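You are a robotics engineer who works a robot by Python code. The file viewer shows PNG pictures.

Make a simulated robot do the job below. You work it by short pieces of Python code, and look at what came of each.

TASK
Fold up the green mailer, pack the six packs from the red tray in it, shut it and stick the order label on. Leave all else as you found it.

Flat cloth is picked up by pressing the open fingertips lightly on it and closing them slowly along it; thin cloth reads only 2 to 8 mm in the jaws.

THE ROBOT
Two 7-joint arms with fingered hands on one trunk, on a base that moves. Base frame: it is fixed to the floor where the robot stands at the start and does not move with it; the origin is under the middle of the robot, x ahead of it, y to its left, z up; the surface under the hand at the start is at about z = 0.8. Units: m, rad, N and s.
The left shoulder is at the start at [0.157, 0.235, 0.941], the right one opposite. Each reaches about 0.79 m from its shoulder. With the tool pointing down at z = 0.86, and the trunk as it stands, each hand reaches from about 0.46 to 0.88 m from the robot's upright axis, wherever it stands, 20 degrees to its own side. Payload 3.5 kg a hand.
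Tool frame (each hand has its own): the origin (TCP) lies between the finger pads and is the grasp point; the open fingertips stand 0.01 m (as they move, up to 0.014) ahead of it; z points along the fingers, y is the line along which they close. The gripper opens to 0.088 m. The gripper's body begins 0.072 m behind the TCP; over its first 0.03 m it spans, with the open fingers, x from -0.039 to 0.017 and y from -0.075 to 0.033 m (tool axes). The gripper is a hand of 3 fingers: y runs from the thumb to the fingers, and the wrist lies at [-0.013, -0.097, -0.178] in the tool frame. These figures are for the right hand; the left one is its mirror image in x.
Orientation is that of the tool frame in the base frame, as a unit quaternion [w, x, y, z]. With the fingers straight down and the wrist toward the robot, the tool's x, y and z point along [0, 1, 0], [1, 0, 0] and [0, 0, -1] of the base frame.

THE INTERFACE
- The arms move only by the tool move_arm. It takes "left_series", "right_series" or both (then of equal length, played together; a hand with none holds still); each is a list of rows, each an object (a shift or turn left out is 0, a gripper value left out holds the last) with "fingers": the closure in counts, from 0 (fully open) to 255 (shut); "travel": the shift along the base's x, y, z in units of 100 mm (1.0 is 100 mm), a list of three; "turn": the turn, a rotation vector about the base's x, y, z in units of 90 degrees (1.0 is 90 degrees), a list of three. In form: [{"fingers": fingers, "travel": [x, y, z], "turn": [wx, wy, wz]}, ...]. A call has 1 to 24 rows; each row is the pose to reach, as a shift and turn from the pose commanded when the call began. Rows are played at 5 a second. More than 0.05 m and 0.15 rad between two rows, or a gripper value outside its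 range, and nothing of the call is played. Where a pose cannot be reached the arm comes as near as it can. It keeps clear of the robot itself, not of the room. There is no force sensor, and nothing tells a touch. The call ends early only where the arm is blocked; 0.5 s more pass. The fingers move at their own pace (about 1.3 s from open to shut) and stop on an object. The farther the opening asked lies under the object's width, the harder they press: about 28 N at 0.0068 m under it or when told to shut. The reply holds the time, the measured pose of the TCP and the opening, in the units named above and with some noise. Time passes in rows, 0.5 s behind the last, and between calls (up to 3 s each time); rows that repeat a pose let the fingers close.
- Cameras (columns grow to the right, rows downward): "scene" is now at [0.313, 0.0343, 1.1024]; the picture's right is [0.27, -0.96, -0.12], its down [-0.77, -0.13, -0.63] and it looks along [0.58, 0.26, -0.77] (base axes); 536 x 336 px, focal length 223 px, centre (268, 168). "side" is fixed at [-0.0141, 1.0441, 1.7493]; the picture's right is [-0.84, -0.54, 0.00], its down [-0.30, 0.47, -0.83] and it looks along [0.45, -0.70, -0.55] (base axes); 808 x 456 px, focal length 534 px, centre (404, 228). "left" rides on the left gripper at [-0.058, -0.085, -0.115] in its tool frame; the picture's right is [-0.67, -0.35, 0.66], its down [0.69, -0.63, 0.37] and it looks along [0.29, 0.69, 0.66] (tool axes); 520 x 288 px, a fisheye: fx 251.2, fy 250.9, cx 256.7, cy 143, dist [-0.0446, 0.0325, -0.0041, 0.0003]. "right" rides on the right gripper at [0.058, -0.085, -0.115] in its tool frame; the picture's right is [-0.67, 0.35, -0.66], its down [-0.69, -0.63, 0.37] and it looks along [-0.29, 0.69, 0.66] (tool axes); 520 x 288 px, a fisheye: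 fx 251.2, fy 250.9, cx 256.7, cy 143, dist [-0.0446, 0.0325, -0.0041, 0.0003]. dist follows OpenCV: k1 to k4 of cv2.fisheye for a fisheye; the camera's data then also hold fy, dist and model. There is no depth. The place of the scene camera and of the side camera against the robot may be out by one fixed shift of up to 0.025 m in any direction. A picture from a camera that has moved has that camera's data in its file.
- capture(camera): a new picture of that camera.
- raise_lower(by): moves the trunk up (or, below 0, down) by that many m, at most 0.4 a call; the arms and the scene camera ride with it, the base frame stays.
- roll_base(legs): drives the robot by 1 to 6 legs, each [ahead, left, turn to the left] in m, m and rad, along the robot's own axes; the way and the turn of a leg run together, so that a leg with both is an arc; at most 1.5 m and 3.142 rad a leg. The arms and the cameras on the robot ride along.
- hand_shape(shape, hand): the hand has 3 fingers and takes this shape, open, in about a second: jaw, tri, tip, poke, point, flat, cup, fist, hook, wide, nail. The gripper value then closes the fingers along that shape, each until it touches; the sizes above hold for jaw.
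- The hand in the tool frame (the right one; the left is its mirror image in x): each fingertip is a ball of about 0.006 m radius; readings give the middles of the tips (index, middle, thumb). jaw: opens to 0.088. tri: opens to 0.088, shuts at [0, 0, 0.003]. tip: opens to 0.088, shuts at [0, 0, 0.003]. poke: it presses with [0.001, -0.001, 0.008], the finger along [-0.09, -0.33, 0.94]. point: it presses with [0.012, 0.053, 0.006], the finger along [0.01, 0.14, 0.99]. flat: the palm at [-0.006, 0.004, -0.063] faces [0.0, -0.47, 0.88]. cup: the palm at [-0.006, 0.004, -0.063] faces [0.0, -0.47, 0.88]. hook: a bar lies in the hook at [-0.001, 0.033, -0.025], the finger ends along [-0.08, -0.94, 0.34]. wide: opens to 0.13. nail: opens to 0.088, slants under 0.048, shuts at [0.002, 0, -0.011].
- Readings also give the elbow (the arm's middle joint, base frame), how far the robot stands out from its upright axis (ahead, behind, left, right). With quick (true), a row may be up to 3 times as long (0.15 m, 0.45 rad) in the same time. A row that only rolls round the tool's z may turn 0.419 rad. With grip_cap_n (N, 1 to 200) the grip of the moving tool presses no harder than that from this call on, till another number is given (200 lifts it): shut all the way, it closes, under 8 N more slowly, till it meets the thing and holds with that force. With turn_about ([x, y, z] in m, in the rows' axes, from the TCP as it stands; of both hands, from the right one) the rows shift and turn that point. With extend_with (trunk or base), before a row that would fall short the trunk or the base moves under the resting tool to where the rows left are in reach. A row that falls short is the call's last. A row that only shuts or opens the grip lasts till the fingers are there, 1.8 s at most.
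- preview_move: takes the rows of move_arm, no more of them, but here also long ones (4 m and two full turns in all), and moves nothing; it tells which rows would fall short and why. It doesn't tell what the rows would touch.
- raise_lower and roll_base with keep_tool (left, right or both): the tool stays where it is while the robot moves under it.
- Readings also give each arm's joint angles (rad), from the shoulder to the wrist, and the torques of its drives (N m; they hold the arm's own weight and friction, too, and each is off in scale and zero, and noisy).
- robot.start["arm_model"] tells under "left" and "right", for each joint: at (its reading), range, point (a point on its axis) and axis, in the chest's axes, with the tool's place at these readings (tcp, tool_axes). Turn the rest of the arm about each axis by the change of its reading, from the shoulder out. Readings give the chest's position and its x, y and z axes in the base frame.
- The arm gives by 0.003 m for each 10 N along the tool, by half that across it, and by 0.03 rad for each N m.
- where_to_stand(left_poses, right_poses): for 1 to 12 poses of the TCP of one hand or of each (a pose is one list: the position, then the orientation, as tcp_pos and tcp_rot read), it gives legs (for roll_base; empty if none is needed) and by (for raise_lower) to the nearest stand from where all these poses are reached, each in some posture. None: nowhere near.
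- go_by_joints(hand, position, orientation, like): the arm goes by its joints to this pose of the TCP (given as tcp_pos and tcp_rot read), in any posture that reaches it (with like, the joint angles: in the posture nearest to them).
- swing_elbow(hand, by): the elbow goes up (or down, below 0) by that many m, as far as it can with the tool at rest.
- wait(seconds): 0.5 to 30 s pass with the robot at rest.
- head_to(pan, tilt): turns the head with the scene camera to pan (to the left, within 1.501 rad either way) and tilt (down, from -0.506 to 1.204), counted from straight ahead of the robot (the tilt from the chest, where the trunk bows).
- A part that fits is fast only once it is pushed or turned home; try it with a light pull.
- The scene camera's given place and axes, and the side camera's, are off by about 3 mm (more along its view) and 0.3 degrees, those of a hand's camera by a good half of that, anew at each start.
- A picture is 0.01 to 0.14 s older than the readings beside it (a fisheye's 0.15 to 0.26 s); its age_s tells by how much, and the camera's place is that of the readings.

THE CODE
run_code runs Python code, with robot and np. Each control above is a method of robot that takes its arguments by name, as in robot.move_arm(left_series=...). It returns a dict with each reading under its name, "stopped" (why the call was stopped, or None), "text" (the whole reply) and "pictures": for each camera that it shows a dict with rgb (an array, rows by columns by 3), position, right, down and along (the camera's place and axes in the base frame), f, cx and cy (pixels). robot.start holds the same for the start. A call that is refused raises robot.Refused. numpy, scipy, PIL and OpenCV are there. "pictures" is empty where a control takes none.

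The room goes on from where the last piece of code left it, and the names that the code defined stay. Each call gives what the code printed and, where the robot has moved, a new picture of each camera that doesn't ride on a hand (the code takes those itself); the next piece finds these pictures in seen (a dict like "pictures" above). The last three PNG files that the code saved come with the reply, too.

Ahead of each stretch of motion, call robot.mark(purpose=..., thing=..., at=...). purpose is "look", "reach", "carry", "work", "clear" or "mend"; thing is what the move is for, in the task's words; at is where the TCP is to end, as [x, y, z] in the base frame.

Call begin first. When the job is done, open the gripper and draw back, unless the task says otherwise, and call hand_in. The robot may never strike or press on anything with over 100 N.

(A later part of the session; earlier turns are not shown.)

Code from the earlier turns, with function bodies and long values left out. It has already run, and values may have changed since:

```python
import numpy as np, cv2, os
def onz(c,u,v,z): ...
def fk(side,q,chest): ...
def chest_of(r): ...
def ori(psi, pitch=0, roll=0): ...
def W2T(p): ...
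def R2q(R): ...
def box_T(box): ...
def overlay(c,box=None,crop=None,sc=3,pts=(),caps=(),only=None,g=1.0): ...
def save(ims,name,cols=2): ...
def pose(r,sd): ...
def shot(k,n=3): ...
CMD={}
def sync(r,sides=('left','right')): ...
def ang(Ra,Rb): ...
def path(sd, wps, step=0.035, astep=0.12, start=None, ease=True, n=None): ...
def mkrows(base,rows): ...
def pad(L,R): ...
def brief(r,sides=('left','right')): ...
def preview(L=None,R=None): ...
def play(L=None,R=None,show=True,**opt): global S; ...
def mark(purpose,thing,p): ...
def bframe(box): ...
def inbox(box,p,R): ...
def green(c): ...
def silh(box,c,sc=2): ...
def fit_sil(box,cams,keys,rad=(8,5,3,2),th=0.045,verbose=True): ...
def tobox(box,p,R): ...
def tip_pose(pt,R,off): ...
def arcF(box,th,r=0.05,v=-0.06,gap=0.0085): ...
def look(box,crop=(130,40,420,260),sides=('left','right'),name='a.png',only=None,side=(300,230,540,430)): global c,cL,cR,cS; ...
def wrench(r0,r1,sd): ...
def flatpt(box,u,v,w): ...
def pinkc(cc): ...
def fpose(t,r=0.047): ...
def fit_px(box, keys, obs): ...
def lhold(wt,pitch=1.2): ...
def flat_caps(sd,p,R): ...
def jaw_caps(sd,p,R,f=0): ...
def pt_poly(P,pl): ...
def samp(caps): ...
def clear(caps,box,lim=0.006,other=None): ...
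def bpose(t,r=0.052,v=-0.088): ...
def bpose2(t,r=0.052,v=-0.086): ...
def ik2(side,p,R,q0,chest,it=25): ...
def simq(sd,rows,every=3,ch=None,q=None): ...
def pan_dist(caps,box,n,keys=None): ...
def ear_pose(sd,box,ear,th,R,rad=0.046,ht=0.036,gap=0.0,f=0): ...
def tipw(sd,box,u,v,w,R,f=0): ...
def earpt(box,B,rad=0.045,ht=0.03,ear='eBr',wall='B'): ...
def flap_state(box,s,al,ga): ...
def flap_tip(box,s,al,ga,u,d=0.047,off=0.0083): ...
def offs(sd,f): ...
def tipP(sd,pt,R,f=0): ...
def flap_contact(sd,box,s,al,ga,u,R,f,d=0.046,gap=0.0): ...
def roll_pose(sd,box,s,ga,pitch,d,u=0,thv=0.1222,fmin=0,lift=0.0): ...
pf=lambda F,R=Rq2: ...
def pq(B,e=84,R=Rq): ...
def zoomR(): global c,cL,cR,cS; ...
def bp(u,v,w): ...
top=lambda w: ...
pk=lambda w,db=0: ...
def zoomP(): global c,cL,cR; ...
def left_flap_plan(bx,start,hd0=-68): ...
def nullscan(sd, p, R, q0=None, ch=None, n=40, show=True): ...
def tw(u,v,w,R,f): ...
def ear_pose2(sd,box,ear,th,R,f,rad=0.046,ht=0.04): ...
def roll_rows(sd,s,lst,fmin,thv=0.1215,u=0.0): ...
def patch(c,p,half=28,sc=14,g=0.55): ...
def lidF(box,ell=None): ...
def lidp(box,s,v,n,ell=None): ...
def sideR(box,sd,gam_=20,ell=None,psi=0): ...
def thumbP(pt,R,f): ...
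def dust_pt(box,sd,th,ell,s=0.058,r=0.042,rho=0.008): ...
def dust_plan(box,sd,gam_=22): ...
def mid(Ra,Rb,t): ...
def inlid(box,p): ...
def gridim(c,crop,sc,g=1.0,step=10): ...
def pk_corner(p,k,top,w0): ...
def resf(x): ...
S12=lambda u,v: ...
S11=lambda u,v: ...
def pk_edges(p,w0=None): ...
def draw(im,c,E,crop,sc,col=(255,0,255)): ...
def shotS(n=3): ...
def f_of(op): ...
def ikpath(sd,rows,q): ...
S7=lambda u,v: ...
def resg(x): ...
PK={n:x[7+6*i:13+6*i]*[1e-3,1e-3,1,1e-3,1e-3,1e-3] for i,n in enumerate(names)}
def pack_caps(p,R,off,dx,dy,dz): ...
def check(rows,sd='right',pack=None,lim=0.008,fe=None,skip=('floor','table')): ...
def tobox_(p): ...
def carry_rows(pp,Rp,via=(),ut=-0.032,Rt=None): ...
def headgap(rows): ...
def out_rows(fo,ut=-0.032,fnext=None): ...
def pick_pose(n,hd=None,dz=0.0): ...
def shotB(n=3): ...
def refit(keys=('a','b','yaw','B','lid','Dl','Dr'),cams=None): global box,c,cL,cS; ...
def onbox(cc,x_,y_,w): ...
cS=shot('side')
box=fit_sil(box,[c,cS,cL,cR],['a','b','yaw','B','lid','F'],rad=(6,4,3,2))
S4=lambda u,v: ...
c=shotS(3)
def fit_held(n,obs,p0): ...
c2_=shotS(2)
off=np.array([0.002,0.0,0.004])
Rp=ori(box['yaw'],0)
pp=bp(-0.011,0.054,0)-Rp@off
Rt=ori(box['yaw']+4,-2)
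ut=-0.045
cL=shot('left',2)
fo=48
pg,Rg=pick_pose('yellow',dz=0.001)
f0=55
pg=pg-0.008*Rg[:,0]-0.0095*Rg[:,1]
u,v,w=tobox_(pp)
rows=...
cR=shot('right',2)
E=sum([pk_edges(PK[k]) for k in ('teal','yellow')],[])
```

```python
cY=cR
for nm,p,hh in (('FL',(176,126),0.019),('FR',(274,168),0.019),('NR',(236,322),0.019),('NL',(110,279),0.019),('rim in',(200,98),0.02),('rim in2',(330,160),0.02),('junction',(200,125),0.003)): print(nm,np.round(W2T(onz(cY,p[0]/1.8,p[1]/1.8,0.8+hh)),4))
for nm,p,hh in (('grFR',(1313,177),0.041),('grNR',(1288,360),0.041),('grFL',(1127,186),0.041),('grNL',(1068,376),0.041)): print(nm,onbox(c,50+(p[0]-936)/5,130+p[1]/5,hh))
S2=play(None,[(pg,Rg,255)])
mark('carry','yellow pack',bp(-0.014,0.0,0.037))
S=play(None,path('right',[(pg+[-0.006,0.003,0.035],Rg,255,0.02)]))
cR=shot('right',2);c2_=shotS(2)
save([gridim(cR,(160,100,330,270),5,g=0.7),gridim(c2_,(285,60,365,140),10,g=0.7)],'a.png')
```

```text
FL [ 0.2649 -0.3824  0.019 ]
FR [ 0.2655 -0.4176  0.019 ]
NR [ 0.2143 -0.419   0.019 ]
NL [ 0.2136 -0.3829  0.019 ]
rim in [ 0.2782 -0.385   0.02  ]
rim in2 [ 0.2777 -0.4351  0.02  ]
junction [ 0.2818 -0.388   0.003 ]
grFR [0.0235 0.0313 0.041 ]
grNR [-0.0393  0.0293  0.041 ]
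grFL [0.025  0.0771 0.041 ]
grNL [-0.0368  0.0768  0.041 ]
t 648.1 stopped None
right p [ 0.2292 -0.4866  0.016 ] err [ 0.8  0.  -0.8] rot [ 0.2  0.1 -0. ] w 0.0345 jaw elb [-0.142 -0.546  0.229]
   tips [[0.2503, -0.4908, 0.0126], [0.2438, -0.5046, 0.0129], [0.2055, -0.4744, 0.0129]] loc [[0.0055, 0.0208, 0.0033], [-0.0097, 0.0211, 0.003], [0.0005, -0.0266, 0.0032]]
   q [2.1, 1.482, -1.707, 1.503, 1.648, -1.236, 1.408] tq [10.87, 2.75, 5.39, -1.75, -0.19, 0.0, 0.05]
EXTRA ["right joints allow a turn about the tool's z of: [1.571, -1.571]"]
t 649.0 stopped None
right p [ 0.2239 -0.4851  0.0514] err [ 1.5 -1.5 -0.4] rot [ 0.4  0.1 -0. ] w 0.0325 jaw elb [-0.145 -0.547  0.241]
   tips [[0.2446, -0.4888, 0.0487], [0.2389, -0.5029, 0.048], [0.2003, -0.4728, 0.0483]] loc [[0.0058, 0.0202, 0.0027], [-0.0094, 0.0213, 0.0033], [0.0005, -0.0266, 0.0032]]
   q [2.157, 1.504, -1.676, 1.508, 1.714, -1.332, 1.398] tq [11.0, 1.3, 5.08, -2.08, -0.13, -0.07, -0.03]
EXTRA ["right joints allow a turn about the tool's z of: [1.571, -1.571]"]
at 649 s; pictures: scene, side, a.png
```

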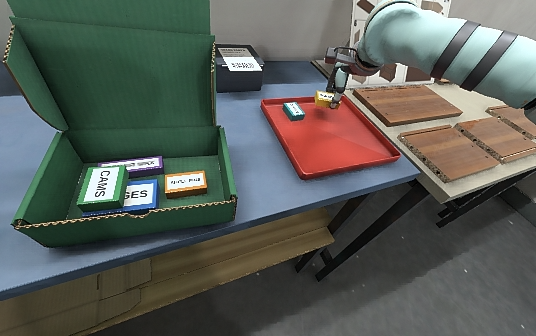

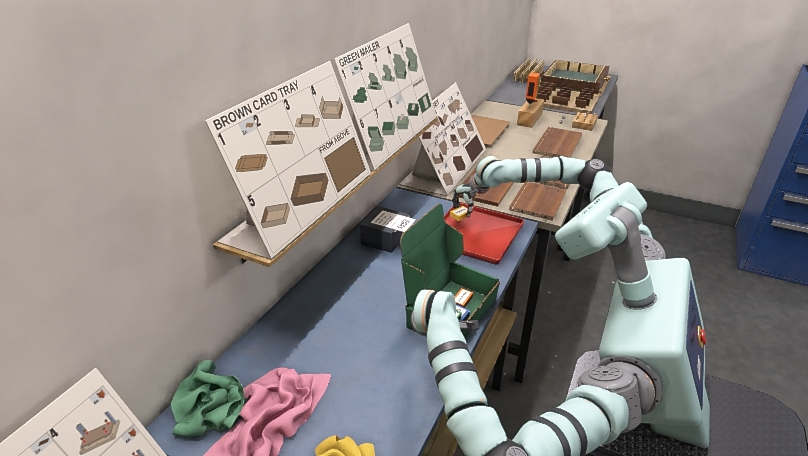

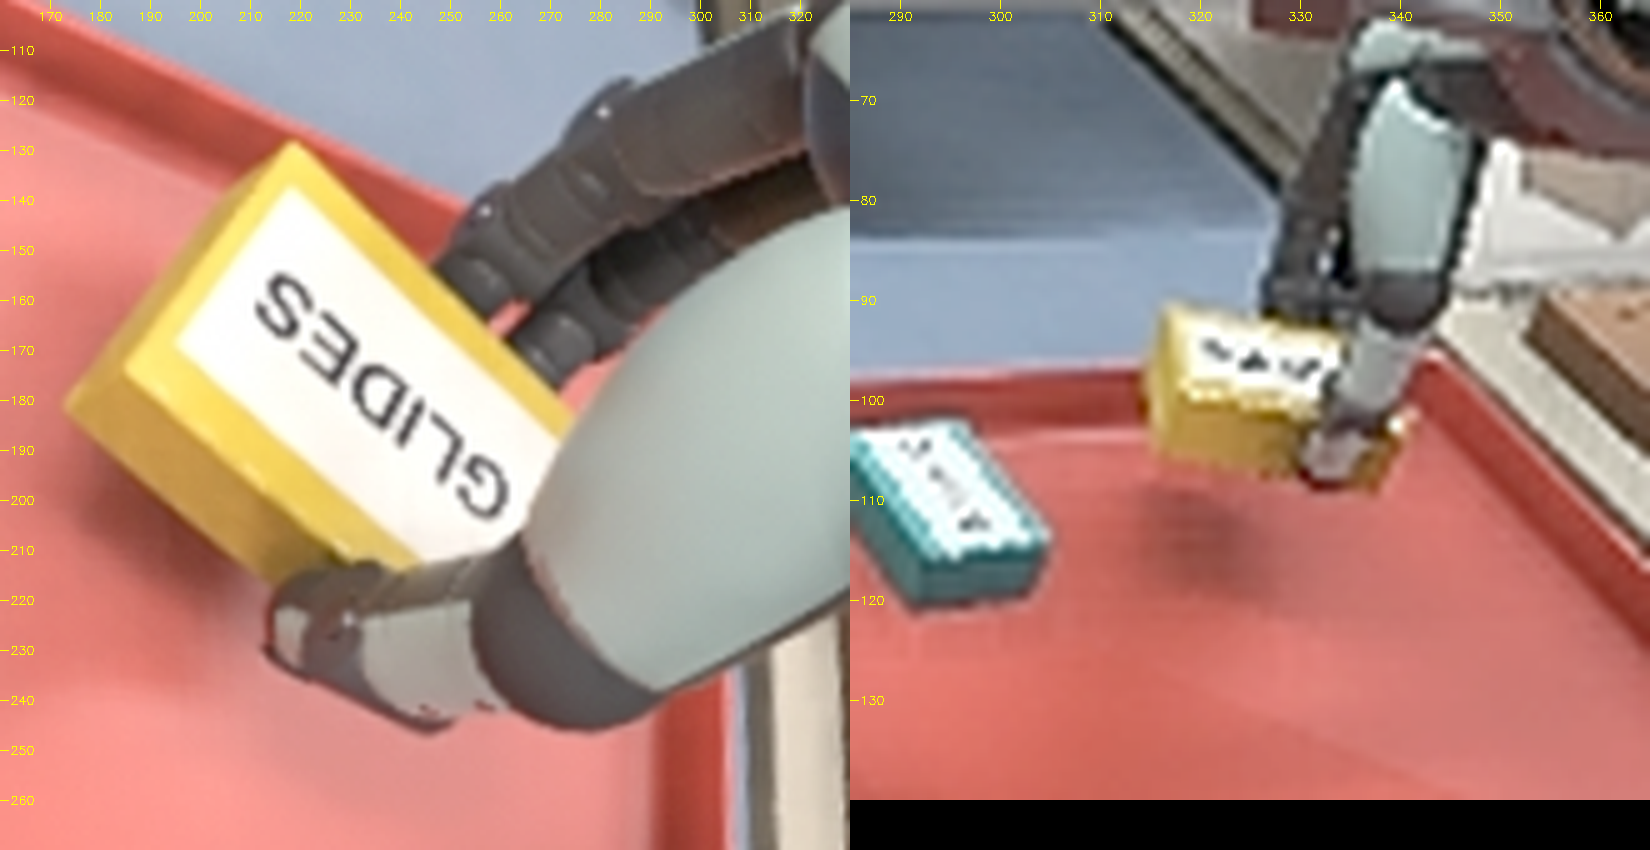

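```python
PK['teal'][:5]=[0.2396,-0.4005,-0.9,0.051,0.035]
off=np.array([0.009,-0.003,0.005]);Rp=ori(box['yaw']-1,0)
pp=bp(-0.012,0.0015,0)-Rp@off;pp[2]=0.0375
u,v,w=tobox_(pp);Rt=ori(box['yaw']+4,-2);ut=-0.04
rows=path('right',[(np.array([0.11,-0.35,0.095]),ori(-12,-1),255),(bp(ut,-0.15,0.102),Rt,255),(bp(ut+0.008,-0.06,0.102),Rt,255),(bp(u-0.005,v-0.012,0.08),Rp,255),(bp(u,v-0.006,w+0.016),Rp,255,0.025),(bp(u,v-0.003,w+0.004),Rp,255,0.01),(pp,Rp,255,0.005)],step=0.04)
print(len(rows),headgap(rows));check(rows,pack=(off,0.056,0.042,0.016),fe=130)
mark('carry','yellow pack',pp)
S=play(None,rows)
cR=shot('right',2);cL=shot('left',2)
save([overlay(cR,None,None,1.8),overlay(cL,None,(200,0,450,130),3.5)],'a.png')
```

```text
17 0.056
t 652.6 stopped None
right p [ 0.0818 -0.0854  0.0369] err [-0.2  0.8 -0.6] rot [0.  0.  0.2] w 0.0325 jaw elb [-0.054 -0.358  0.306]
   tips [[0.1027, -0.0825, 0.0342], [0.1016, -0.0977, 0.0336], [0.0556, -0.0811, 0.0337]] loc [[0.0058, 0.0202, 0.0027], [-0.0094, 0.0213, 0.0033], [0.0005, -0.0266, 0.0032]]
   q [2.489, 0.796, -1.721, 1.97, 1.847, -1.628, 2.368] tq [11.2, 2.49, 4.09, -2.11, -0.08, 0.0, 0.06]
EXTRA ["right joints allow a turn about the tool's z of: [1.047, -2.618]"]
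at 653 s; pictures: scene, side, a.png
```

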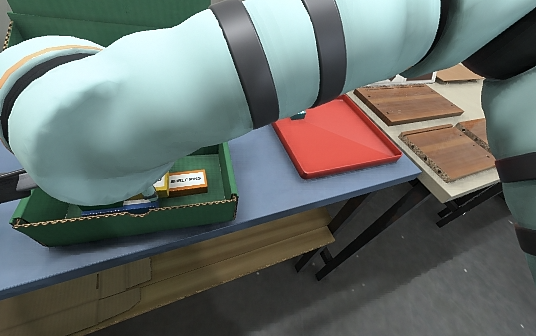

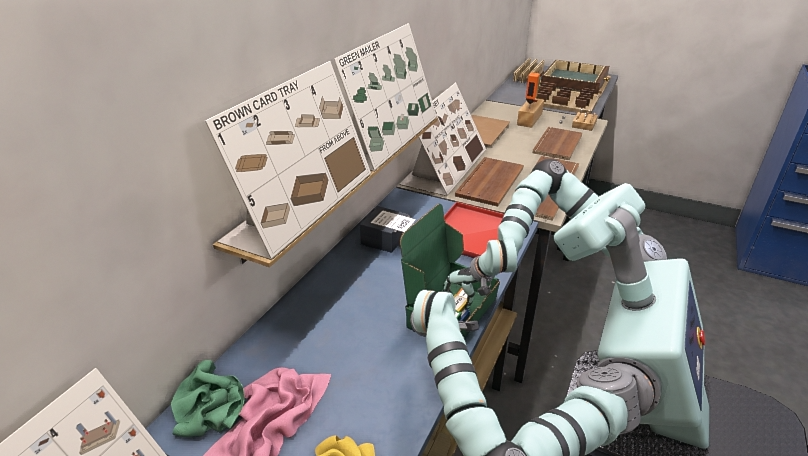

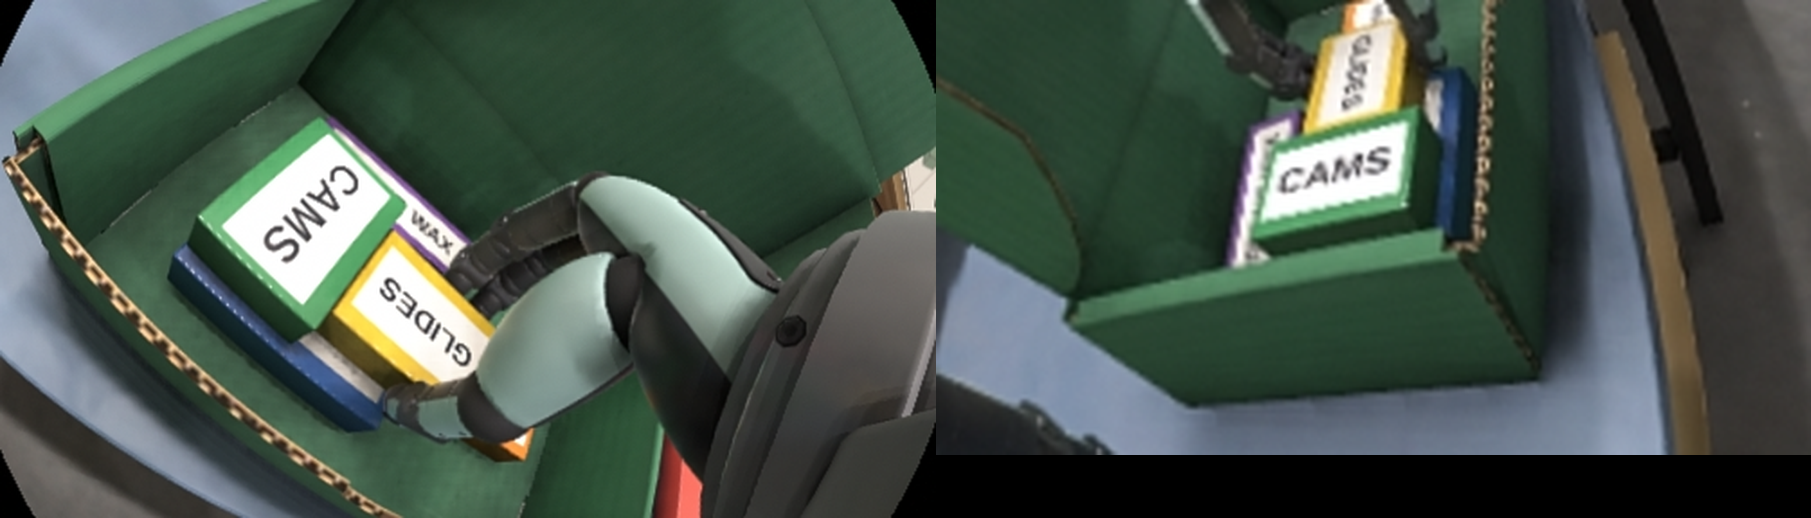

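```python
fo=98
mark('clear','yellow pack',pp+[0,0,0.06])
S=play(None,[(pp,Rp,fo)],show=False)
pg,Rg=pick_pose('teal',PK['teal'][2]-90,dz=0.0005);f0=85
u,v,w=tobox_(pp)
rows=path('right',[(bp(u-0.001,v,w+0.022),Rp,fo,0.018),(bp(u-0.014,v-0.02,0.088),Rp,fo),(bp(-0.04,-0.07,0.097),Rt,fo),(bp(-0.044,-0.15,0.097),Rt,fo),(np.array([0.10,-0.355,0.09]),ori(-35),f0),(np.array([0.2,-0.40,0.07]),ori(-78),f0),(pg+[-0.004,0,0.03],Rg,f0),(pg+[0,0,0.012],Rg,f0,0.025),(pg,Rg,f0,0.01)],step=0.042)
print(len(rows),headgap(rows));check(rows,lim=0.015)
r=preview(None,rows)
if 'every row' in r['text']:
    mark('reach','teal pack',pg)
    S=play(None,rows)
    refit();cR=shot('right',2)
    E=pk_edges(PK['teal'])
    save([draw(overlay(cR,None,None,1.8),cR,E,(0,0),1.8),gridim(c,(50,130,250,250),5,g=0.7)],'a.png')
```

```text
21 0.052
PREVIEW 21 every row is in reach
right fingertips at the last pose, as now bent (base frame): [[0.651, -0.233, 0.812], [0.636, -0.235, 0.812], [0.639, -0.167, 0.813]]
t 659.1 stopped None
right p [ 0.2422 -0.4017  0.0146] err [ 2.6 -1.2 -1.7] rot [-0.1  0.  -0.2] w 0.0595 jaw elb [-0.039 -0.404  0.251]
   tips [[0.2464, -0.4371, 0.0111], [0.2318, -0.4367, 0.0109], [0.2428, -0.3667, 0.0111]] loc [[0.0048, 0.0353, 0.0036], [-0.0098, 0.0352, 0.0038], [-0.0001, -0.035, 0.0034]]
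   q [2.293, 0.901, -2.039, 1.04, 2.279, -2.012, 2.749] tq [14.92, 2.77, 3.13, -2.68, -0.36, -0.26, 0.01]
EXTRA ["right joints allow a turn about the tool's z of: [0.349, -2.967]"]
{'a': 0.0922, 'b': -0.0798, 'yaw': -7.4968, 'B': 85.4289, 'lid': -2.8122, 'Dl': 100.8529, 'Dr': 103.5565} 548 med 0.33
at 659 s; pictures: scene, side, a.png
```

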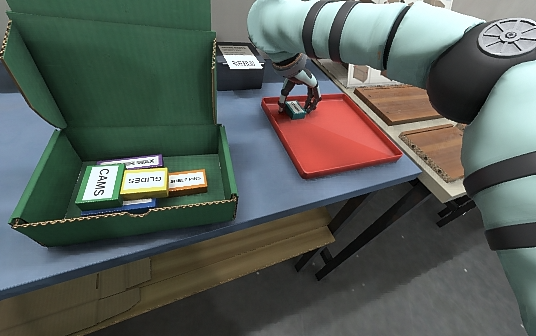

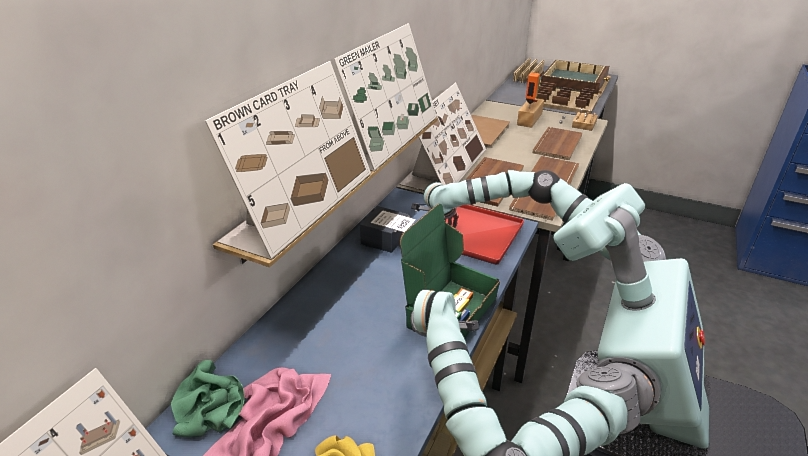

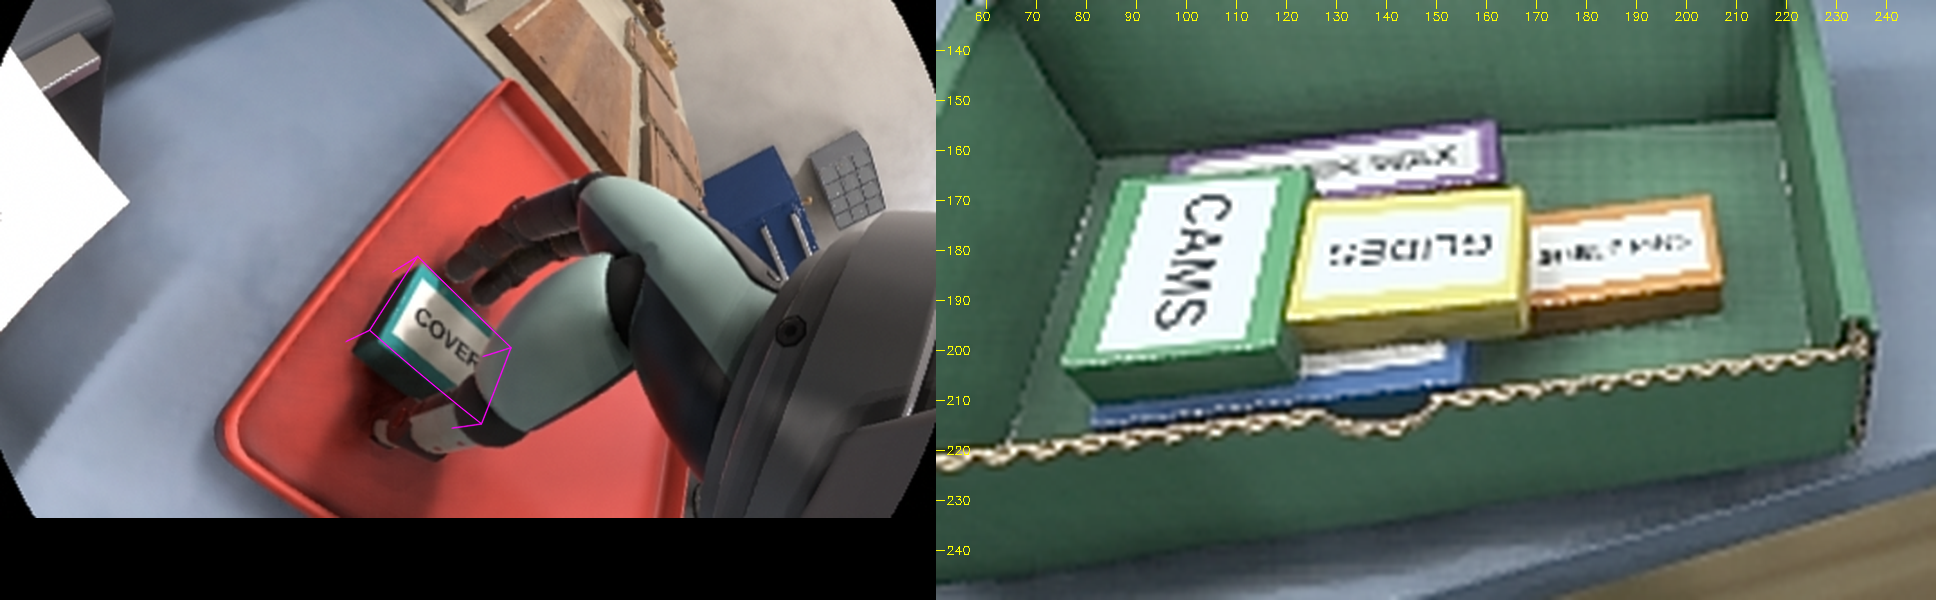

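```python
cLab3=shot('right',3)
for nm,p,hh in (('yFR',(1525,187),0.0395),('yNR',(1527,300),0.0395),('grFL',(1122,178),0.041),('grNL',(1060,365),0.041),('orFR',(1712,196),0.021),('orNR',(1722,283),0.021)): print(nm,onbox(c,50+(p[0]-936)/5,130+p[1]/5,hh))
pg=pg+[0,0,0.0012]
S2=play(None,[(pg,Rg,f0),(pg,Rg,255)])
mark('carry','teal pack',bp(0,-0.055,0.034))
S=play(None,path('right',[(pg+[-0.006,0.0,0.035],Rg,255,0.02)]))
cR=shot('right',2);cR=shot('right',2);c2_=shotS(2);cLab4=cR
save([gridim(cR,(160,100,330,270),5,g=0.7),gridim(c2_,(260,55,340,135),10,g=0.7)],'a.png')
```

```text
yFR [ 0.0118 -0.0254  0.0395]
yNR [-0.0292 -0.0268  0.0395]
grFL [0.0247 0.077  0.041 ]
grNL [-0.0355  0.0775  0.041 ]
orFR [ 0.0181 -0.0786  0.021 ]
orNR [-0.0169 -0.079   0.021 ]
t 661.0 stopped None
right p [ 0.2419 -0.4021  0.0167] err [ 2.3 -1.6 -0.8] rot [-0.1  0.  -0.2] w 0.0277 jaw elb [-0.041 -0.401  0.248]
   tips [[0.2467, -0.4189, 0.0124], [0.2316, -0.4196, 0.0127], [0.2425, -0.3755, 0.0135]] loc [[0.0051, 0.0167, 0.0043], [-0.01, 0.0177, 0.004], [0.0001, -0.0266, 0.0031]]
   q [2.297, 0.902, -2.039, 1.042, 2.279, -2.014, 2.747] tq [15.01, 2.64, 3.11, -3.08, -0.25, -0.41, 0.09]
EXTRA ["right joints allow a turn about the tool's z of: [0.349, -2.967]"]
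t 661.9 stopped None
right p [ 0.2357 -0.4013  0.0528] err [ 2.1 -0.8  0.3] rot [-0.1  0.  -0.2] w 0.0261 jaw elb [-0.048 -0.405  0.268]
   tips [[0.2405, -0.4181, 0.0485], [0.2265, -0.4182, 0.0492], [0.2375, -0.3765, 0.0497]] loc [[0.0051, 0.0167, 0.0043], [-0.0089, 0.0171, 0.0036], [0.0013, -0.0248, 0.0031]]
   q [2.367, 0.925, -2.044, 1.058, 2.339, -2.093, 2.763] tq [14.74, 3.0, 3.18, -3.27, -0.27, -0.4, 0.0]
EXTRA ["right joints allow a turn about the tool's z of: [0.349, -2.967]"]
at 662 s; pictures: scene, side, a.png
```

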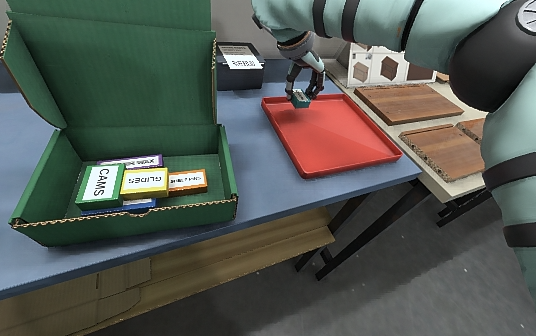

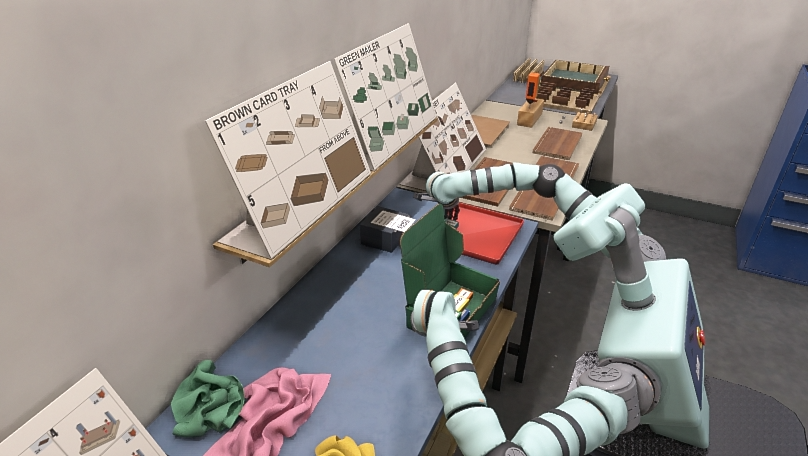

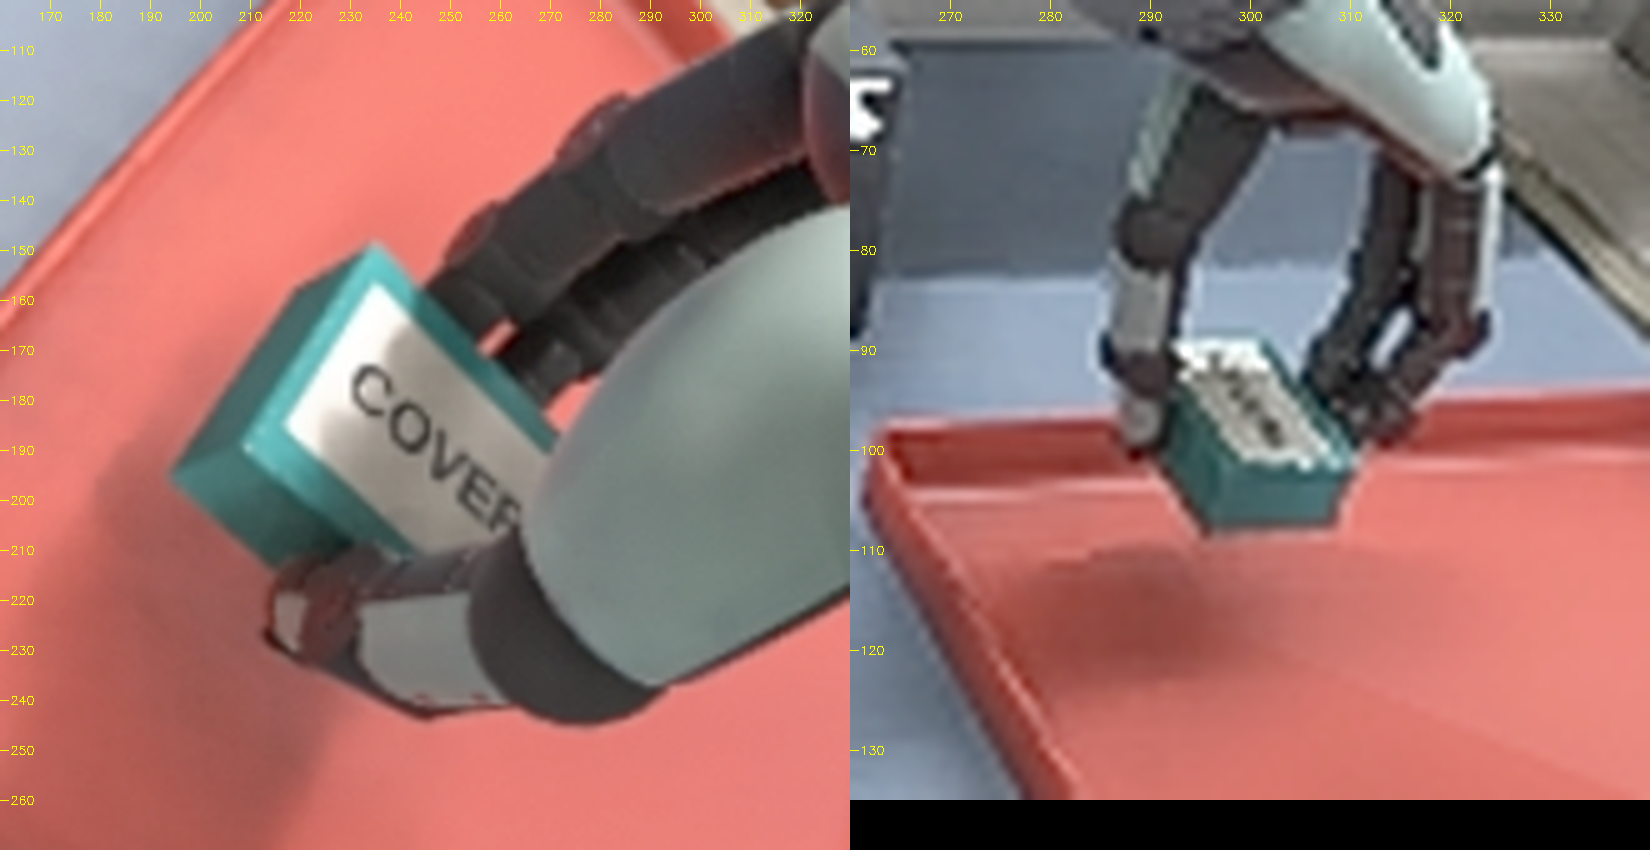

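```python
xo=fit_held('teal',[(cR,'FR',1,160+373/5,100+240/5),(cR,'FL',1,160+243/5,100+445/5),(cR,'FL',0,160+168/5,100+472/5),(cR,'FR',0,160+297/5,100+288/5),(c2_,'NL',1,260+385/10,55+468/10),(c2_,'NR',1,260+515/10,55+462/10),(c2_,'NL',0,260+355/10,55+535/10),(c2_,'NR',0,260+485/10,55+528/10)],[0.233,-0.398,0.047,0,0,0])
pc,Rc=pose(S,'right');off=Rc.T@(xo[:3]-pc);print(np.round(off,4))
Rp=ori(box['yaw']-(xo[5]+0.9),0)
pp=bp(-0.001,-0.0545,0)-Rp@off;pp[2]=0.0215+0.0078+off[2]+0.001
u,v,w=tobox_(pp);Rt=ori(box['yaw']+3,-2);ut=-0.036
rows=path('right',[(np.array([0.18,-0.39,0.085]),ori(-70),255),(np.array([0.08,-0.33,0.1]),ori(-32,-1),255),(bp(ut,-0.15,0.102),Rt,255),(bp(ut+0.012,v-0.02,0.1),Rt,255),(bp(u-0.006,v-0.004,0.075),Rp,255),(bp(u,v-0.003,w+0.016),Rp,255,0.025),(pp,Rp,255,0.008)],step=0.04)
print(len(rows),headgap(rows),np.round(pp,4));check(rows,pack=(off,0.052,0.035,0.016),fe=150)
mark('carry','teal pack',pp)
S=play(None,rows)
cR=shot('right',2);cL=shot('left',2)
save([overlay(cR,None,None,1.8),overlay(cL,None,(200,0,450,130),3.5)],'a.png')
```

```text
[ 0.2305 -0.3955  0.0492  2.7967  0.2645 -2.066 ] [-0.4 -0.2 -0.2 -0.6  0.5  1.1  0.3 -0.6 -1.   0.2 -0.2  0.7 -0.2 -0.3  0.3  0.2]
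[-0.0053 -0.0057  0.0036]
20 0.06 [ 0.0903 -0.1291  0.0339]
14 [ 0.055 -0.152  0.101] m1-Dr:8 m2-Dr:8
t 666.1 stopped None
right p [ 0.0906 -0.1301  0.0328] err [ 0.3 -1.  -1.1] rot [-0.2  0.   0.1] w 0.0259 jaw elb [-0.058 -0.406  0.291]
   tips [[0.1071, -0.1271, 0.0293], [0.1067, -0.1408, 0.0292], [0.0657, -0.1276, 0.0296]] loc [[0.0048, 0.016, 0.0035], [-0.0089, 0.0171, 0.0036], [-0.0003, -0.0251, 0.0032]]
   q [2.41, 0.948, -1.696, 2.051, 1.768, -1.611, 2.264] tq [11.68, 2.3, 4.4, -1.94, -0.28, -0.21, 0.11]
EXTRA ["right joints allow a turn about the tool's z of: [1.222, -2.443]"]
at 666 s; pictures: scene, side, a.png
```

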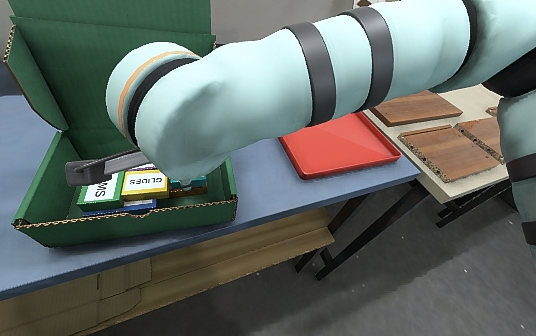

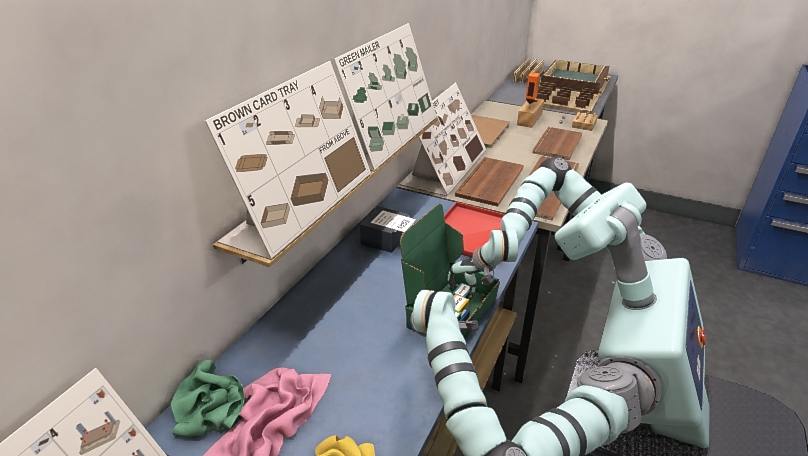

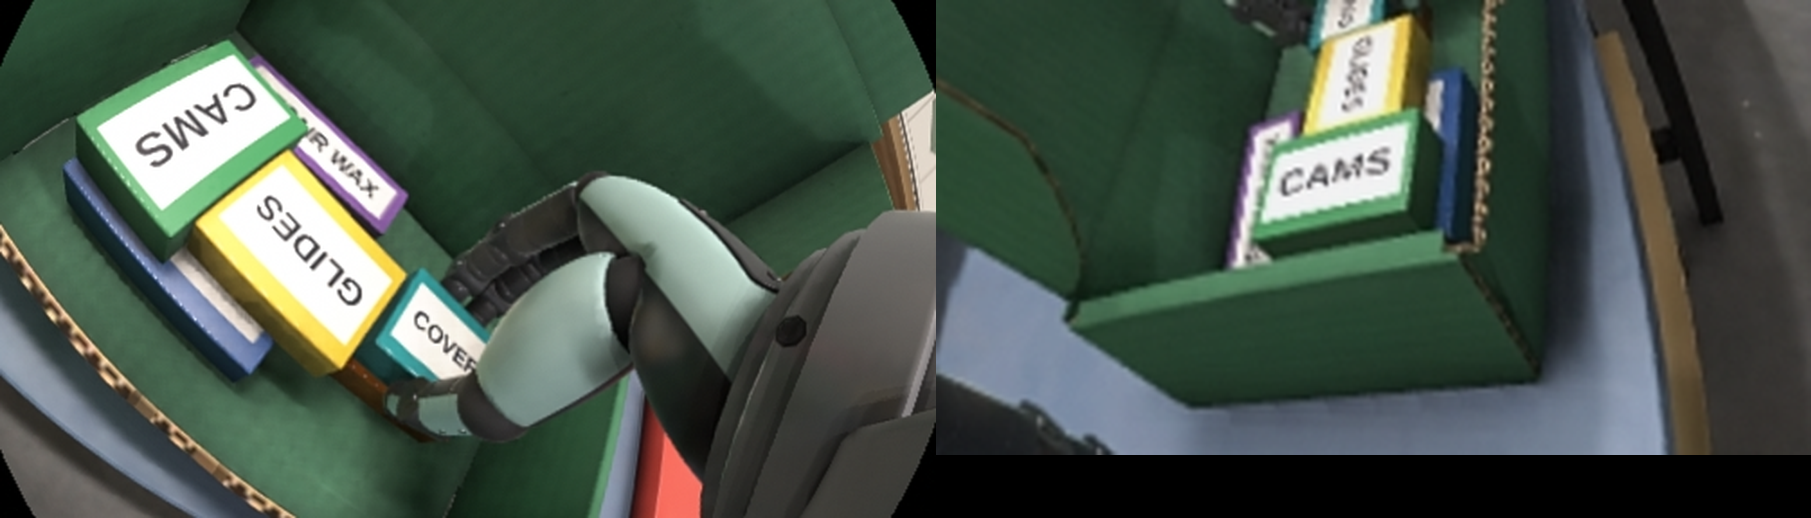

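```python
def setl(box,lam,th,B=None):
    B=box['B'] if B is None else B
    return dict(box,B=B,lid=180-lam-B,tuck=th)
def tuckp(box,r,v=0.0,n=0.0):
    T=box_T(box)['tuck'];return T[:3,:3]@np.array([0.27+r,v,n])+T[:3,3]
print(np.round(tobox_(tuckp(box,0)),4),np.round(tobox_(tuckp(box,0.06)),4),180-box['B']-box['lid'])
V0=-0.005
ST=[(0,97.4,22),(20,98,38),(45,101,50),(75,106,59),(100,110,65),(122,114,70)]
def tuck_wp(th,lam,phi,r=0.043,v=V0,B=85):
    R=ori(box['yaw'],phi);bb=setl(box,lam,th,B);return tuckp(bb,r,v,-0.001)-R@np.array([0,0,0.003]),R,bb
fo=125
u,v,w=tobox_(pp)
p0,R0_,_=tuck_wp(*ST[0])
up=path('right',[(bp(u-0.001,v,w+0.022),Rp,fo,0.018),(bp(u,v+0.012,0.10),ori(box['yaw'],0),fo),(bp(0.022,-0.02,0.2),ori(box['yaw'],8),110),(bp(0.045,V0,0.272),ori(box['yaw'],17),90),(bp(0.078,V0,0.277),R0_,90,0.025),(p0,R0_,90,0.02)],start=(pp,Rp,fo),step=0.04)
print(len(up),headgap(up));check(up,lim=0.01)
ch=chest_of(S);q=simq('right',up,3)
for th,lam,phi in ST:
    p,R,bb=tuck_wp(th,lam,phi);q,t=ikpath('right',path('right',[(p,R,255)],start=(p0,R0_,255)),q);p0,R0_=p,R
    print(th,np.round(tobox_(p),3),t,clear(jaw_caps('right',p,R,245),bb,0.008))
```

```text
[0.0921 0.     0.2005] [0.0998 0.     0.26  ] 97.38332578886315
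12 0.078
0 [ 0.09  -0.129  0.038] 0.0 [ 2.41  0.95 -1.69  2.04  1.77 -1.61  2.26] [[-0.058, -0.404, 0.291], [-0.008, -0.131, 0.216]]
3 [ 0.096 -0.112  0.129] 0.0 [ 2.58  0.92 -1.64  1.9   1.99 -1.71  2.17] [[-0.079, -0.388, 0.333], [-0.009, -0.111, 0.303]]
6 [ 0.123 -0.095  0.247] 0.0 [ 2.73  0.85 -1.59  1.64  2.03 -1.83  2.04] [[-0.101, -0.361, 0.368], [-0.012, -0.09, 0.399]]
9 [ 0.178 -0.096  0.272] 0.0 [ 2.67  0.81 -1.57  1.51  1.8  -1.76  1.94] [[-0.088, -0.35, 0.356], [0.022, -0.088, 0.401]]
11 [ 0.189 -0.098  0.246] 0.0002 [ 2.62  0.81 -1.59  1.54  1.74 -1.72  1.97] [[-0.079, -0.353, 0.345], [0.032, -0.09, 0.374]]
0 [ 0.098 -0.005  0.246] margin 0.34 j1 elbow 0.345 err 0.0002 q [ 2.62  0.81 -1.59  1.54  1.74 -1.72  1.97] i2-tuck:-1 m2-tuck:-0 th2-tuck:0
20 [ 0.084 -0.005  0.245] margin 0.31 j1 elbow 0.348 err 0.0000 q [ 2.66  0.84 -1.67  1.8   1.48 -1.78  2.26] i2-tuck:-1 m2-tuck:-0 th2-tuck:0
45 [ 0.076 -0.005  0.237] margin 0.30 j1 elbow 0.351 err 0.0000 q [ 2.67  0.82 -1.76  1.94  1.32 -1.92  2.51] i2-tuck:0 m2-tuck:0 th2-tuck:1
75 [ 0.074 -0.005  0.221] margin 0.27 j7 elbow 0.342 err 0.0000 q [ 2.64  0.77 -1.84  2.01  1.22 -2.09  2.73] i2-tuck:1 m2-tuck:1 th2-tuck:0
100 [ 0.077 -0.005  0.203] margin 0.11 j7 elbow 0.328 err 0.0000 q [ 2.59  0.72 -1.91  2.02  1.16 -2.23  2.89] i2-tuck:1 m2-tuck:0 th2-tuck:-0
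122 [ 0.085 -0.005  0.186] margin 0.02 j7 elbow 0.304 err 0.0001 q [ 2.51  0.69 -1.93  2.    1.09 -2.35  2.98] i2-tuck:0 m2-tuck:-0 th2-tuck:-1
at 666 s; pictures: none, as the robot has not moved
```

```python
p,R,bb=tuck_wp(*ST[-1]);ok=nullscan('right',p,R,q)
print('left')
ql=np.array(S['left_joint angles']);st=(CMD['left'][0],CMD['left'][1],0)
p0,R0_,_=tuck_wp(*ST[0],v=0.01)
upL=path('left',[(bp(0.03,0.14,0.22),ori(-25,10),60),(bp(0.06,0.03,0.278),R0_,90),(p0,R0_,90)],start=st)
ql,t=ikpath('left',upL,ql);print(t)
for th,lam,phi in ST+[(0,35,5),(108,28,40)]:
    p,R,bb=tuck_wp(th,lam,phi,v=0.01)
    if lam<40: p=tuckp(bb,0.0,0.01)
    ql,t=ikpath('left',path('left',[(p,R,255)],start=(p0,R0_,255)),ql);p0,R0_=p,R
    print(th,np.round(tobox_(p),3),t,np.round(W2T(fk('left',ql,ch)[2][[3,5]]),3).tolist())
```

```text
m 0.06 j7 elb [-0.043 -0.334  0.292] [ 2.45  0.71 -1.87  2.    1.06 -2.37  2.94]
    m 0.51 j4 elb [-0.014 -0.369  0.17 ] [ 1.98  0.72 -1.33  2.    0.63 -2.34  2.41]
    m 0.52 j4 elb [-0.024 -0.352  0.056] [ 1.61  0.54 -0.91  1.99  0.14 -2.06  1.84]
    m 0.54 j4 elb [-0.07  -0.288 -0.039] [ 1.33  0.21 -0.57  1.98 -0.32 -1.65  1.28]
left
margin 0.54 j4 elbow 0.204 err 0.0000 q [ 2.32  0.8  -1.14  1.56  1.57 -1.76  1.69]
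0 [0.098 0.01  0.246] margin 0.65 j1 elbow 0.279 err 0.0000 q [ 2.32  0.8  -1.14  1.56  1.57 -1.76  1.69] [[-0.041, 0.21, 0.279], [0.037, -0.05, 0.374]]
20 [0.084 0.01  0.245] margin 0.66 j1 elbow 0.267 err 0.0000 q [ 2.27  0.88 -1.18  1.84  1.25 -1.75  1.91] [[-0.042, 0.235, 0.267], [-0.006, -0.044, 0.325]]
45 [0.076 0.01  0.237] margin 0.51 j4 elbow 0.250 err 0.0000 q [ 2.21  0.9  -1.23  2.    0.99 -1.81  2.07] [[-0.039, 0.245, 0.25], [-0.027, -0.041, 0.277]]
75 [0.074 0.01  0.221] margin 0.43 j4 elbow 0.228 err 0.0000 q [ 2.13  0.89 -1.29  2.08  0.76 -1.87  2.19] [[-0.033, 0.247, 0.228], [-0.032, -0.041, 0.229]]
100 [0.077 0.01  0.203] margin 0.42 j4 elbow 0.208 err 0.0000 q [ 2.07  0.87 -1.35  2.09  0.57 -1.9   2.26] [[-0.028, 0.246, 0.208], [-0.029, -0.041, 0.191]]
122 [0.085 0.01  0.186] margin 0.45 j4 elbow 0.191 err 0.0000 q [ 2.02  0.84 -1.41  2.07  0.4  -1.9   2.32] [[-0.024, 0.243, 0.191], [-0.019, -0.042, 0.156]]
0 [-0.036  0.01   0.144] margin 0.34 j4 elbow 0.193 err 0.0000 q [ 2.23  0.9  -1.11  2.03  1.98 -2.06  2.16] [[-0.042, 0.244, 0.259], [-0.051, -0.038, 0.313]]
108 [-0.044  0.01   0.13 ] margin 0.07 j4 elbow 0.246 err 0.0000 q [ 2.21  0.88 -1.35  2.44  1.42 -2.34  2.69] [[-0.036, 0.239, 0.246], [-0.136, -0.027, 0.204]]
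at 666 s; pictures: none, as the robot has not moved
```

```python
Y=box['yaw']
u,v,w=tobox_(pp);Rt=ori(Y+10,-2);Rw=ori(Y+70,32);pw=bp(0.05,-0.21,0.11)
RR=path('right',[(bp(u-0.001,v,w+0.022),Rp,fo,0.018),(bp(u-0.016,v-0.015,0.088),Rp,fo),(bp(-0.036,-0.12,0.1),Rt,fo),(bp(-0.02,-0.19,0.105),mid(Rt,Rw,0.45),170),(pw,Rw,215)],start=(pp,Rp,fo),step=0.04)
print(len(RR),headgap(RR));check(RR,lim=0.01);q=simq('right',RR,4)
for hd,pt,rl in ((95,35,0),(80,35,0),(100,25,0)):
    Rb_=ori(Y+hd,pt,rl);pb=bp(0.088,-0.04,0.03)
    rows=path('right',[(bp(0.115,-0.13,0.06),Rb_,215),(pb,Rb_,215)],start=RR[-1]);qq,t=ikpath('right',rows,q)
    print(hd,pt,t,np.round(W2T(fk('right',qq,ch)[2][[3,5]]),3).tolist(),clear(jaw_caps('right',pb,Rb_,215),setl(box,35,62),0.015))
V0=0.012
p0,R0_,_=tuck_wp(*ST[0],v=V0)
LL=path('left',[(bp(0.0,0.17,0.2),ori(-35,6),40),(bp(0.045,0.06,0.275),ori(Y-5,17),90),(bp(0.078,V0,0.28),R0_,90,0.025),(p0,R0_,90,0.02)],step=0.04)
print(len(LL));check(LL,'left',lim=0.012)
(LL,RR),n=pad(LL,RR)
for i,(l_,r_) in enumerate(zip(LL,RR)):
    s1=[t for t in clear(jaw_caps('left',*l_),box,0.0,jaw_caps('right',*r_)).split() if '-o.' in t]
    if s1: print(i,s1)
```

```text
15 0.068
2 [ 0.071 -0.144  0.089] m1-Dr:6 m2-Dr:8
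0 [ 0.09  -0.129  0.039] 0.0 [ 2.41  0.95 -1.69  2.04  1.77 -1.61  2.25] [[-0.058, -0.404, 0.291], [-0.008, -0.131, 0.217]]
4 [ 0.041 -0.206  0.101] 0.0001 [ 2.45  1.37 -1.55  2.29  1.9  -1.55  1.87] [[-0.131, -0.508, 0.295], [-0.053, -0.232, 0.279]]
8 [ 0.048 -0.267  0.105] 0.0001 [ 2.19  1.81 -1.44  2.36  1.74 -0.91  0.97] [[-0.23, -0.586, 0.244], [-0.057, -0.357, 0.253]]
12 [ 0.092 -0.292  0.109] 0.0 [ 2.02  1.84 -1.5   2.06  2.66 -0.56 -0.58] [[-0.235, -0.591, 0.233], [0.009, -0.44, 0.22]]
14 [ 0.114 -0.295  0.11 ] 0.0002 [ 1.46  1.72 -0.9   1.89  2.84 -0.73 -0.78] [[-0.209, -0.592, 0.198], [0.044, -0.457, 0.209]]
95 35 margin 0.02 j5 elbow 0.094 err 0.0002 q [ 1.55  0.97 -0.91  1.37  2.75 -1.09 -0.88] [[-0.059, -0.472, 0.094], [0.179, -0.313, 0.12]] i1-B:0 i1-lid:-0 i2-B:-4 i2-lid:-3 m1-B:15 m1-lid:15 m2-B:13 m2-lid:13 th1-B:4 th1-lid:5 th1-eBr:7 th1-Sr:11 th1-Tr:14 th1-Ir:14 th1-Dr:7 th2-B:9 th2-table:15
80 35 margin 0.03 j5 elbow 0.134 err 0.0000 q [ 1.66  1.16 -1.18  1.64  2.66 -0.56 -0.9 ] [[-0.077, -0.504, 0.136], [0.132, -0.308, 0.12]] palm-B:11 palm-lid:9 palm-eBr:12 palm-Sr:10 palm-Tr:11 palm-Ir:13 palm-Dr:10 i1-B:1 i1-lid:0 i2-B:-2 i2-lid:-2 m2-B:15 th1-B:-12 th1-lid:-11 th1-eBr:-6 th1-Sr:-3 th1-Tr:-3 th1-Ir:-3 th1-Dr:-10 th2-B:-6 th2-lid:14 th2-eBr:7 th2-Sr:11 th2-Ir:8 th2-Dr:14 th2-table:15
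100 25 margin 0.02 j5 elbow 0.123 err 0.0002 q [ 1.7   0.94 -1.02  1.28  2.73 -1.26 -0.78] [[-0.044, -0.452, 0.123], [0.194, -0.293, 0.15]] i1-B:-2 i1-lid:-3 i2-B:-6 i2-lid:-6 m1-B:12 m1-lid:12 m2-B:11 m2-lid:11 th1-B:9 th1-lid:9 th1-Dr:14 th2-B:10
12
at 666 s; pictures: none, as the robot has not moved
```

```python
for hd,pt,rl in ((50,0,40),(45,0,40),(50,0,30),(50,-5,45),(40,0,45)):
    Rb_=ori(Y+hd,pt,rl);pb=tipP('right',bp(0.0835,-0.056,0.04),Rb_,0)
    Rw=ori(Y+25,0,35);pw=bp(0.06,-0.22,0.09)
    RR=path('right',[(bp(u-0.001,v,w+0.022),Rp,fo,0.018),(bp(u-0.02,v-0.008,0.085),Rp,fo),(bp(-0.04,-0.12,0.1),ori(Y+3,0,4),fo),(bp(-0.015,-0.195,0.1),mid(Rt,Rw,0.5),60),(pw,Rw,0)],start=(pp,Rp,fo),step=0.04)
    q,t0=ikpath('right',RR,np.array(S['right_joint angles']))
    rows=path('right',[(pb+[0.012,-0.05,0.02],Rb_,0),(pb,Rb_,0)],start=RR[-1]);qq,t=ikpath('right',rows,q)
    print(hd,pt,rl,np.round(Rb_[:,2],2),t,np.round(W2T(fk('right',qq,ch)[2][[3,5]]),3).tolist(),clear(jaw_caps('right',pb,Rb_,0),setl(box,35,62),0.012))
print(t0);check(RR,lim=0.01)
```

```text
50 0 40 [-0.43  0.47 -0.77] margin 0.02 j5 elbow 0.197 err 0.0002 q [ 1.97  1.25 -1.5   1.58  2.8  -0.97  0.14] [[-0.086, -0.507, 0.203], [0.143, -0.337, 0.171]] i2-B:-2 i2-lid:6 m2-B:7 th2-Sr:10
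45 0 40 [-0.39  0.51 -0.77] margin 0.09 j5 elbow 0.204 err 0.0000 q [ 1.96  1.29 -1.49  1.66  2.68 -0.86  0.24] [[-0.094, -0.515, 0.204], [0.127, -0.334, 0.171]] i2-B:-1 i2-lid:6 m2-B:7 th2-eBr:9 th2-Sr:4
50 0 30 [-0.34  0.37 -0.87] margin 0.20 j5 elbow 0.213 err 0.0000 q [ 2.01  1.27 -1.49  1.66  2.54 -0.94  0.27] [[-0.089, -0.507, 0.213], [0.127, -0.319, 0.191]] i1-B:11 i1-lid:11 i2-B:-2 i2-lid:4 m2-B:7 th2-Sr:10
50 -5 45 [-0.54  0.46 -0.7 ] margin 0.02 j5 elbow 0.160 err 0.0002 q [ 1.79  1.16 -1.22  1.43  2.79 -1.26  0.31] [[-0.072, -0.497, 0.164], [0.169, -0.34, 0.169]] i2-B:-1 i2-lid:9 m2-B:7
40 0 45 [-0.38  0.6  -0.71] margin 0.09 j5 elbow 0.200 err 0.0000 q [ 1.94  1.32 -1.5   1.71  2.69 -0.75  0.27] [[-0.101, -0.522, 0.201], [0.117, -0.339, 0.16]] i2-B:-1 i2-lid:7 m2-B:6 th2-eFr:8 th2-eBr:3 th2-Sr:-2 th2-Tr:10 th2-Ir:6
margin 0.20 j4 elbow 0.232 err 0.0002 q [ 2.04  1.68 -1.51  1.83  2.49 -0.88  0.53]
at 666 s; pictures: none, as the robot has not moved
```

```python
Rw=ori(Y+28,0,26);pw=bp(0.055,-0.215,0.09)
RR=path('right',[(bp(u-0.001,v,w+0.022),Rp,fo,0.018),(bp(u-0.02,v-0.008,0.085),Rp,fo),(bp(-0.04,-0.12,0.1),ori(Y+3,0,4),fo),(bp(-0.02,-0.195,0.1),mid(Rt,Rw,0.5),60),(pw,Rw,0)],start=(pp,Rp,fo),step=0.04)
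check(RR,lim=0.01)
mark('clear','teal pack',pw)
S=play(None,[(pp,Rp,fo)],show=False)
S=play(None,RR)
refit();cR=shot('right',2)
save([overlay(cR,box,None,1.8),gridim(c,(50,130,250,250),5,g=0.7),overlay(cS,box,(380,190,560,370),4),overlay(cL,box,None,1.8)],'a.png')
```

```text
t 670.4 stopped None
right p [ 0.1193 -0.3006  0.0909] err [ 0.7 -0.4  0.9] rot [-0.4  0.1 -0.3] w 0.0877 jaw elb [-0.183 -0.572  0.236]
   tips [[0.1631, -0.2784, 0.0913], [0.1671, -0.2898, 0.0831], [0.0723, -0.318, 0.0907]] loc [[0.0054, 0.0487, 0.002], [-0.009, 0.0486, 0.0041], [-0.0002, -0.0501, 0.0003]]
   q [2.082, 1.662, -1.468, 1.876, 2.323, -0.981, 0.656] tq [8.65, 1.15, 5.29, -2.06, 0.12, 0.31, 0.07]
EXTRA ["right joints allow a turn about the tool's z of: [1.92, -0.524]"]
{'a': 0.092, 'b': -0.08, 'yaw': -7.4289, 'B': 85.1682, 'lid': -2.2881, 'Dl': 100.9004, 'Dr': 103.6915} 550 med 0.34
at 670 s; pictures: scene, side, a.png
```

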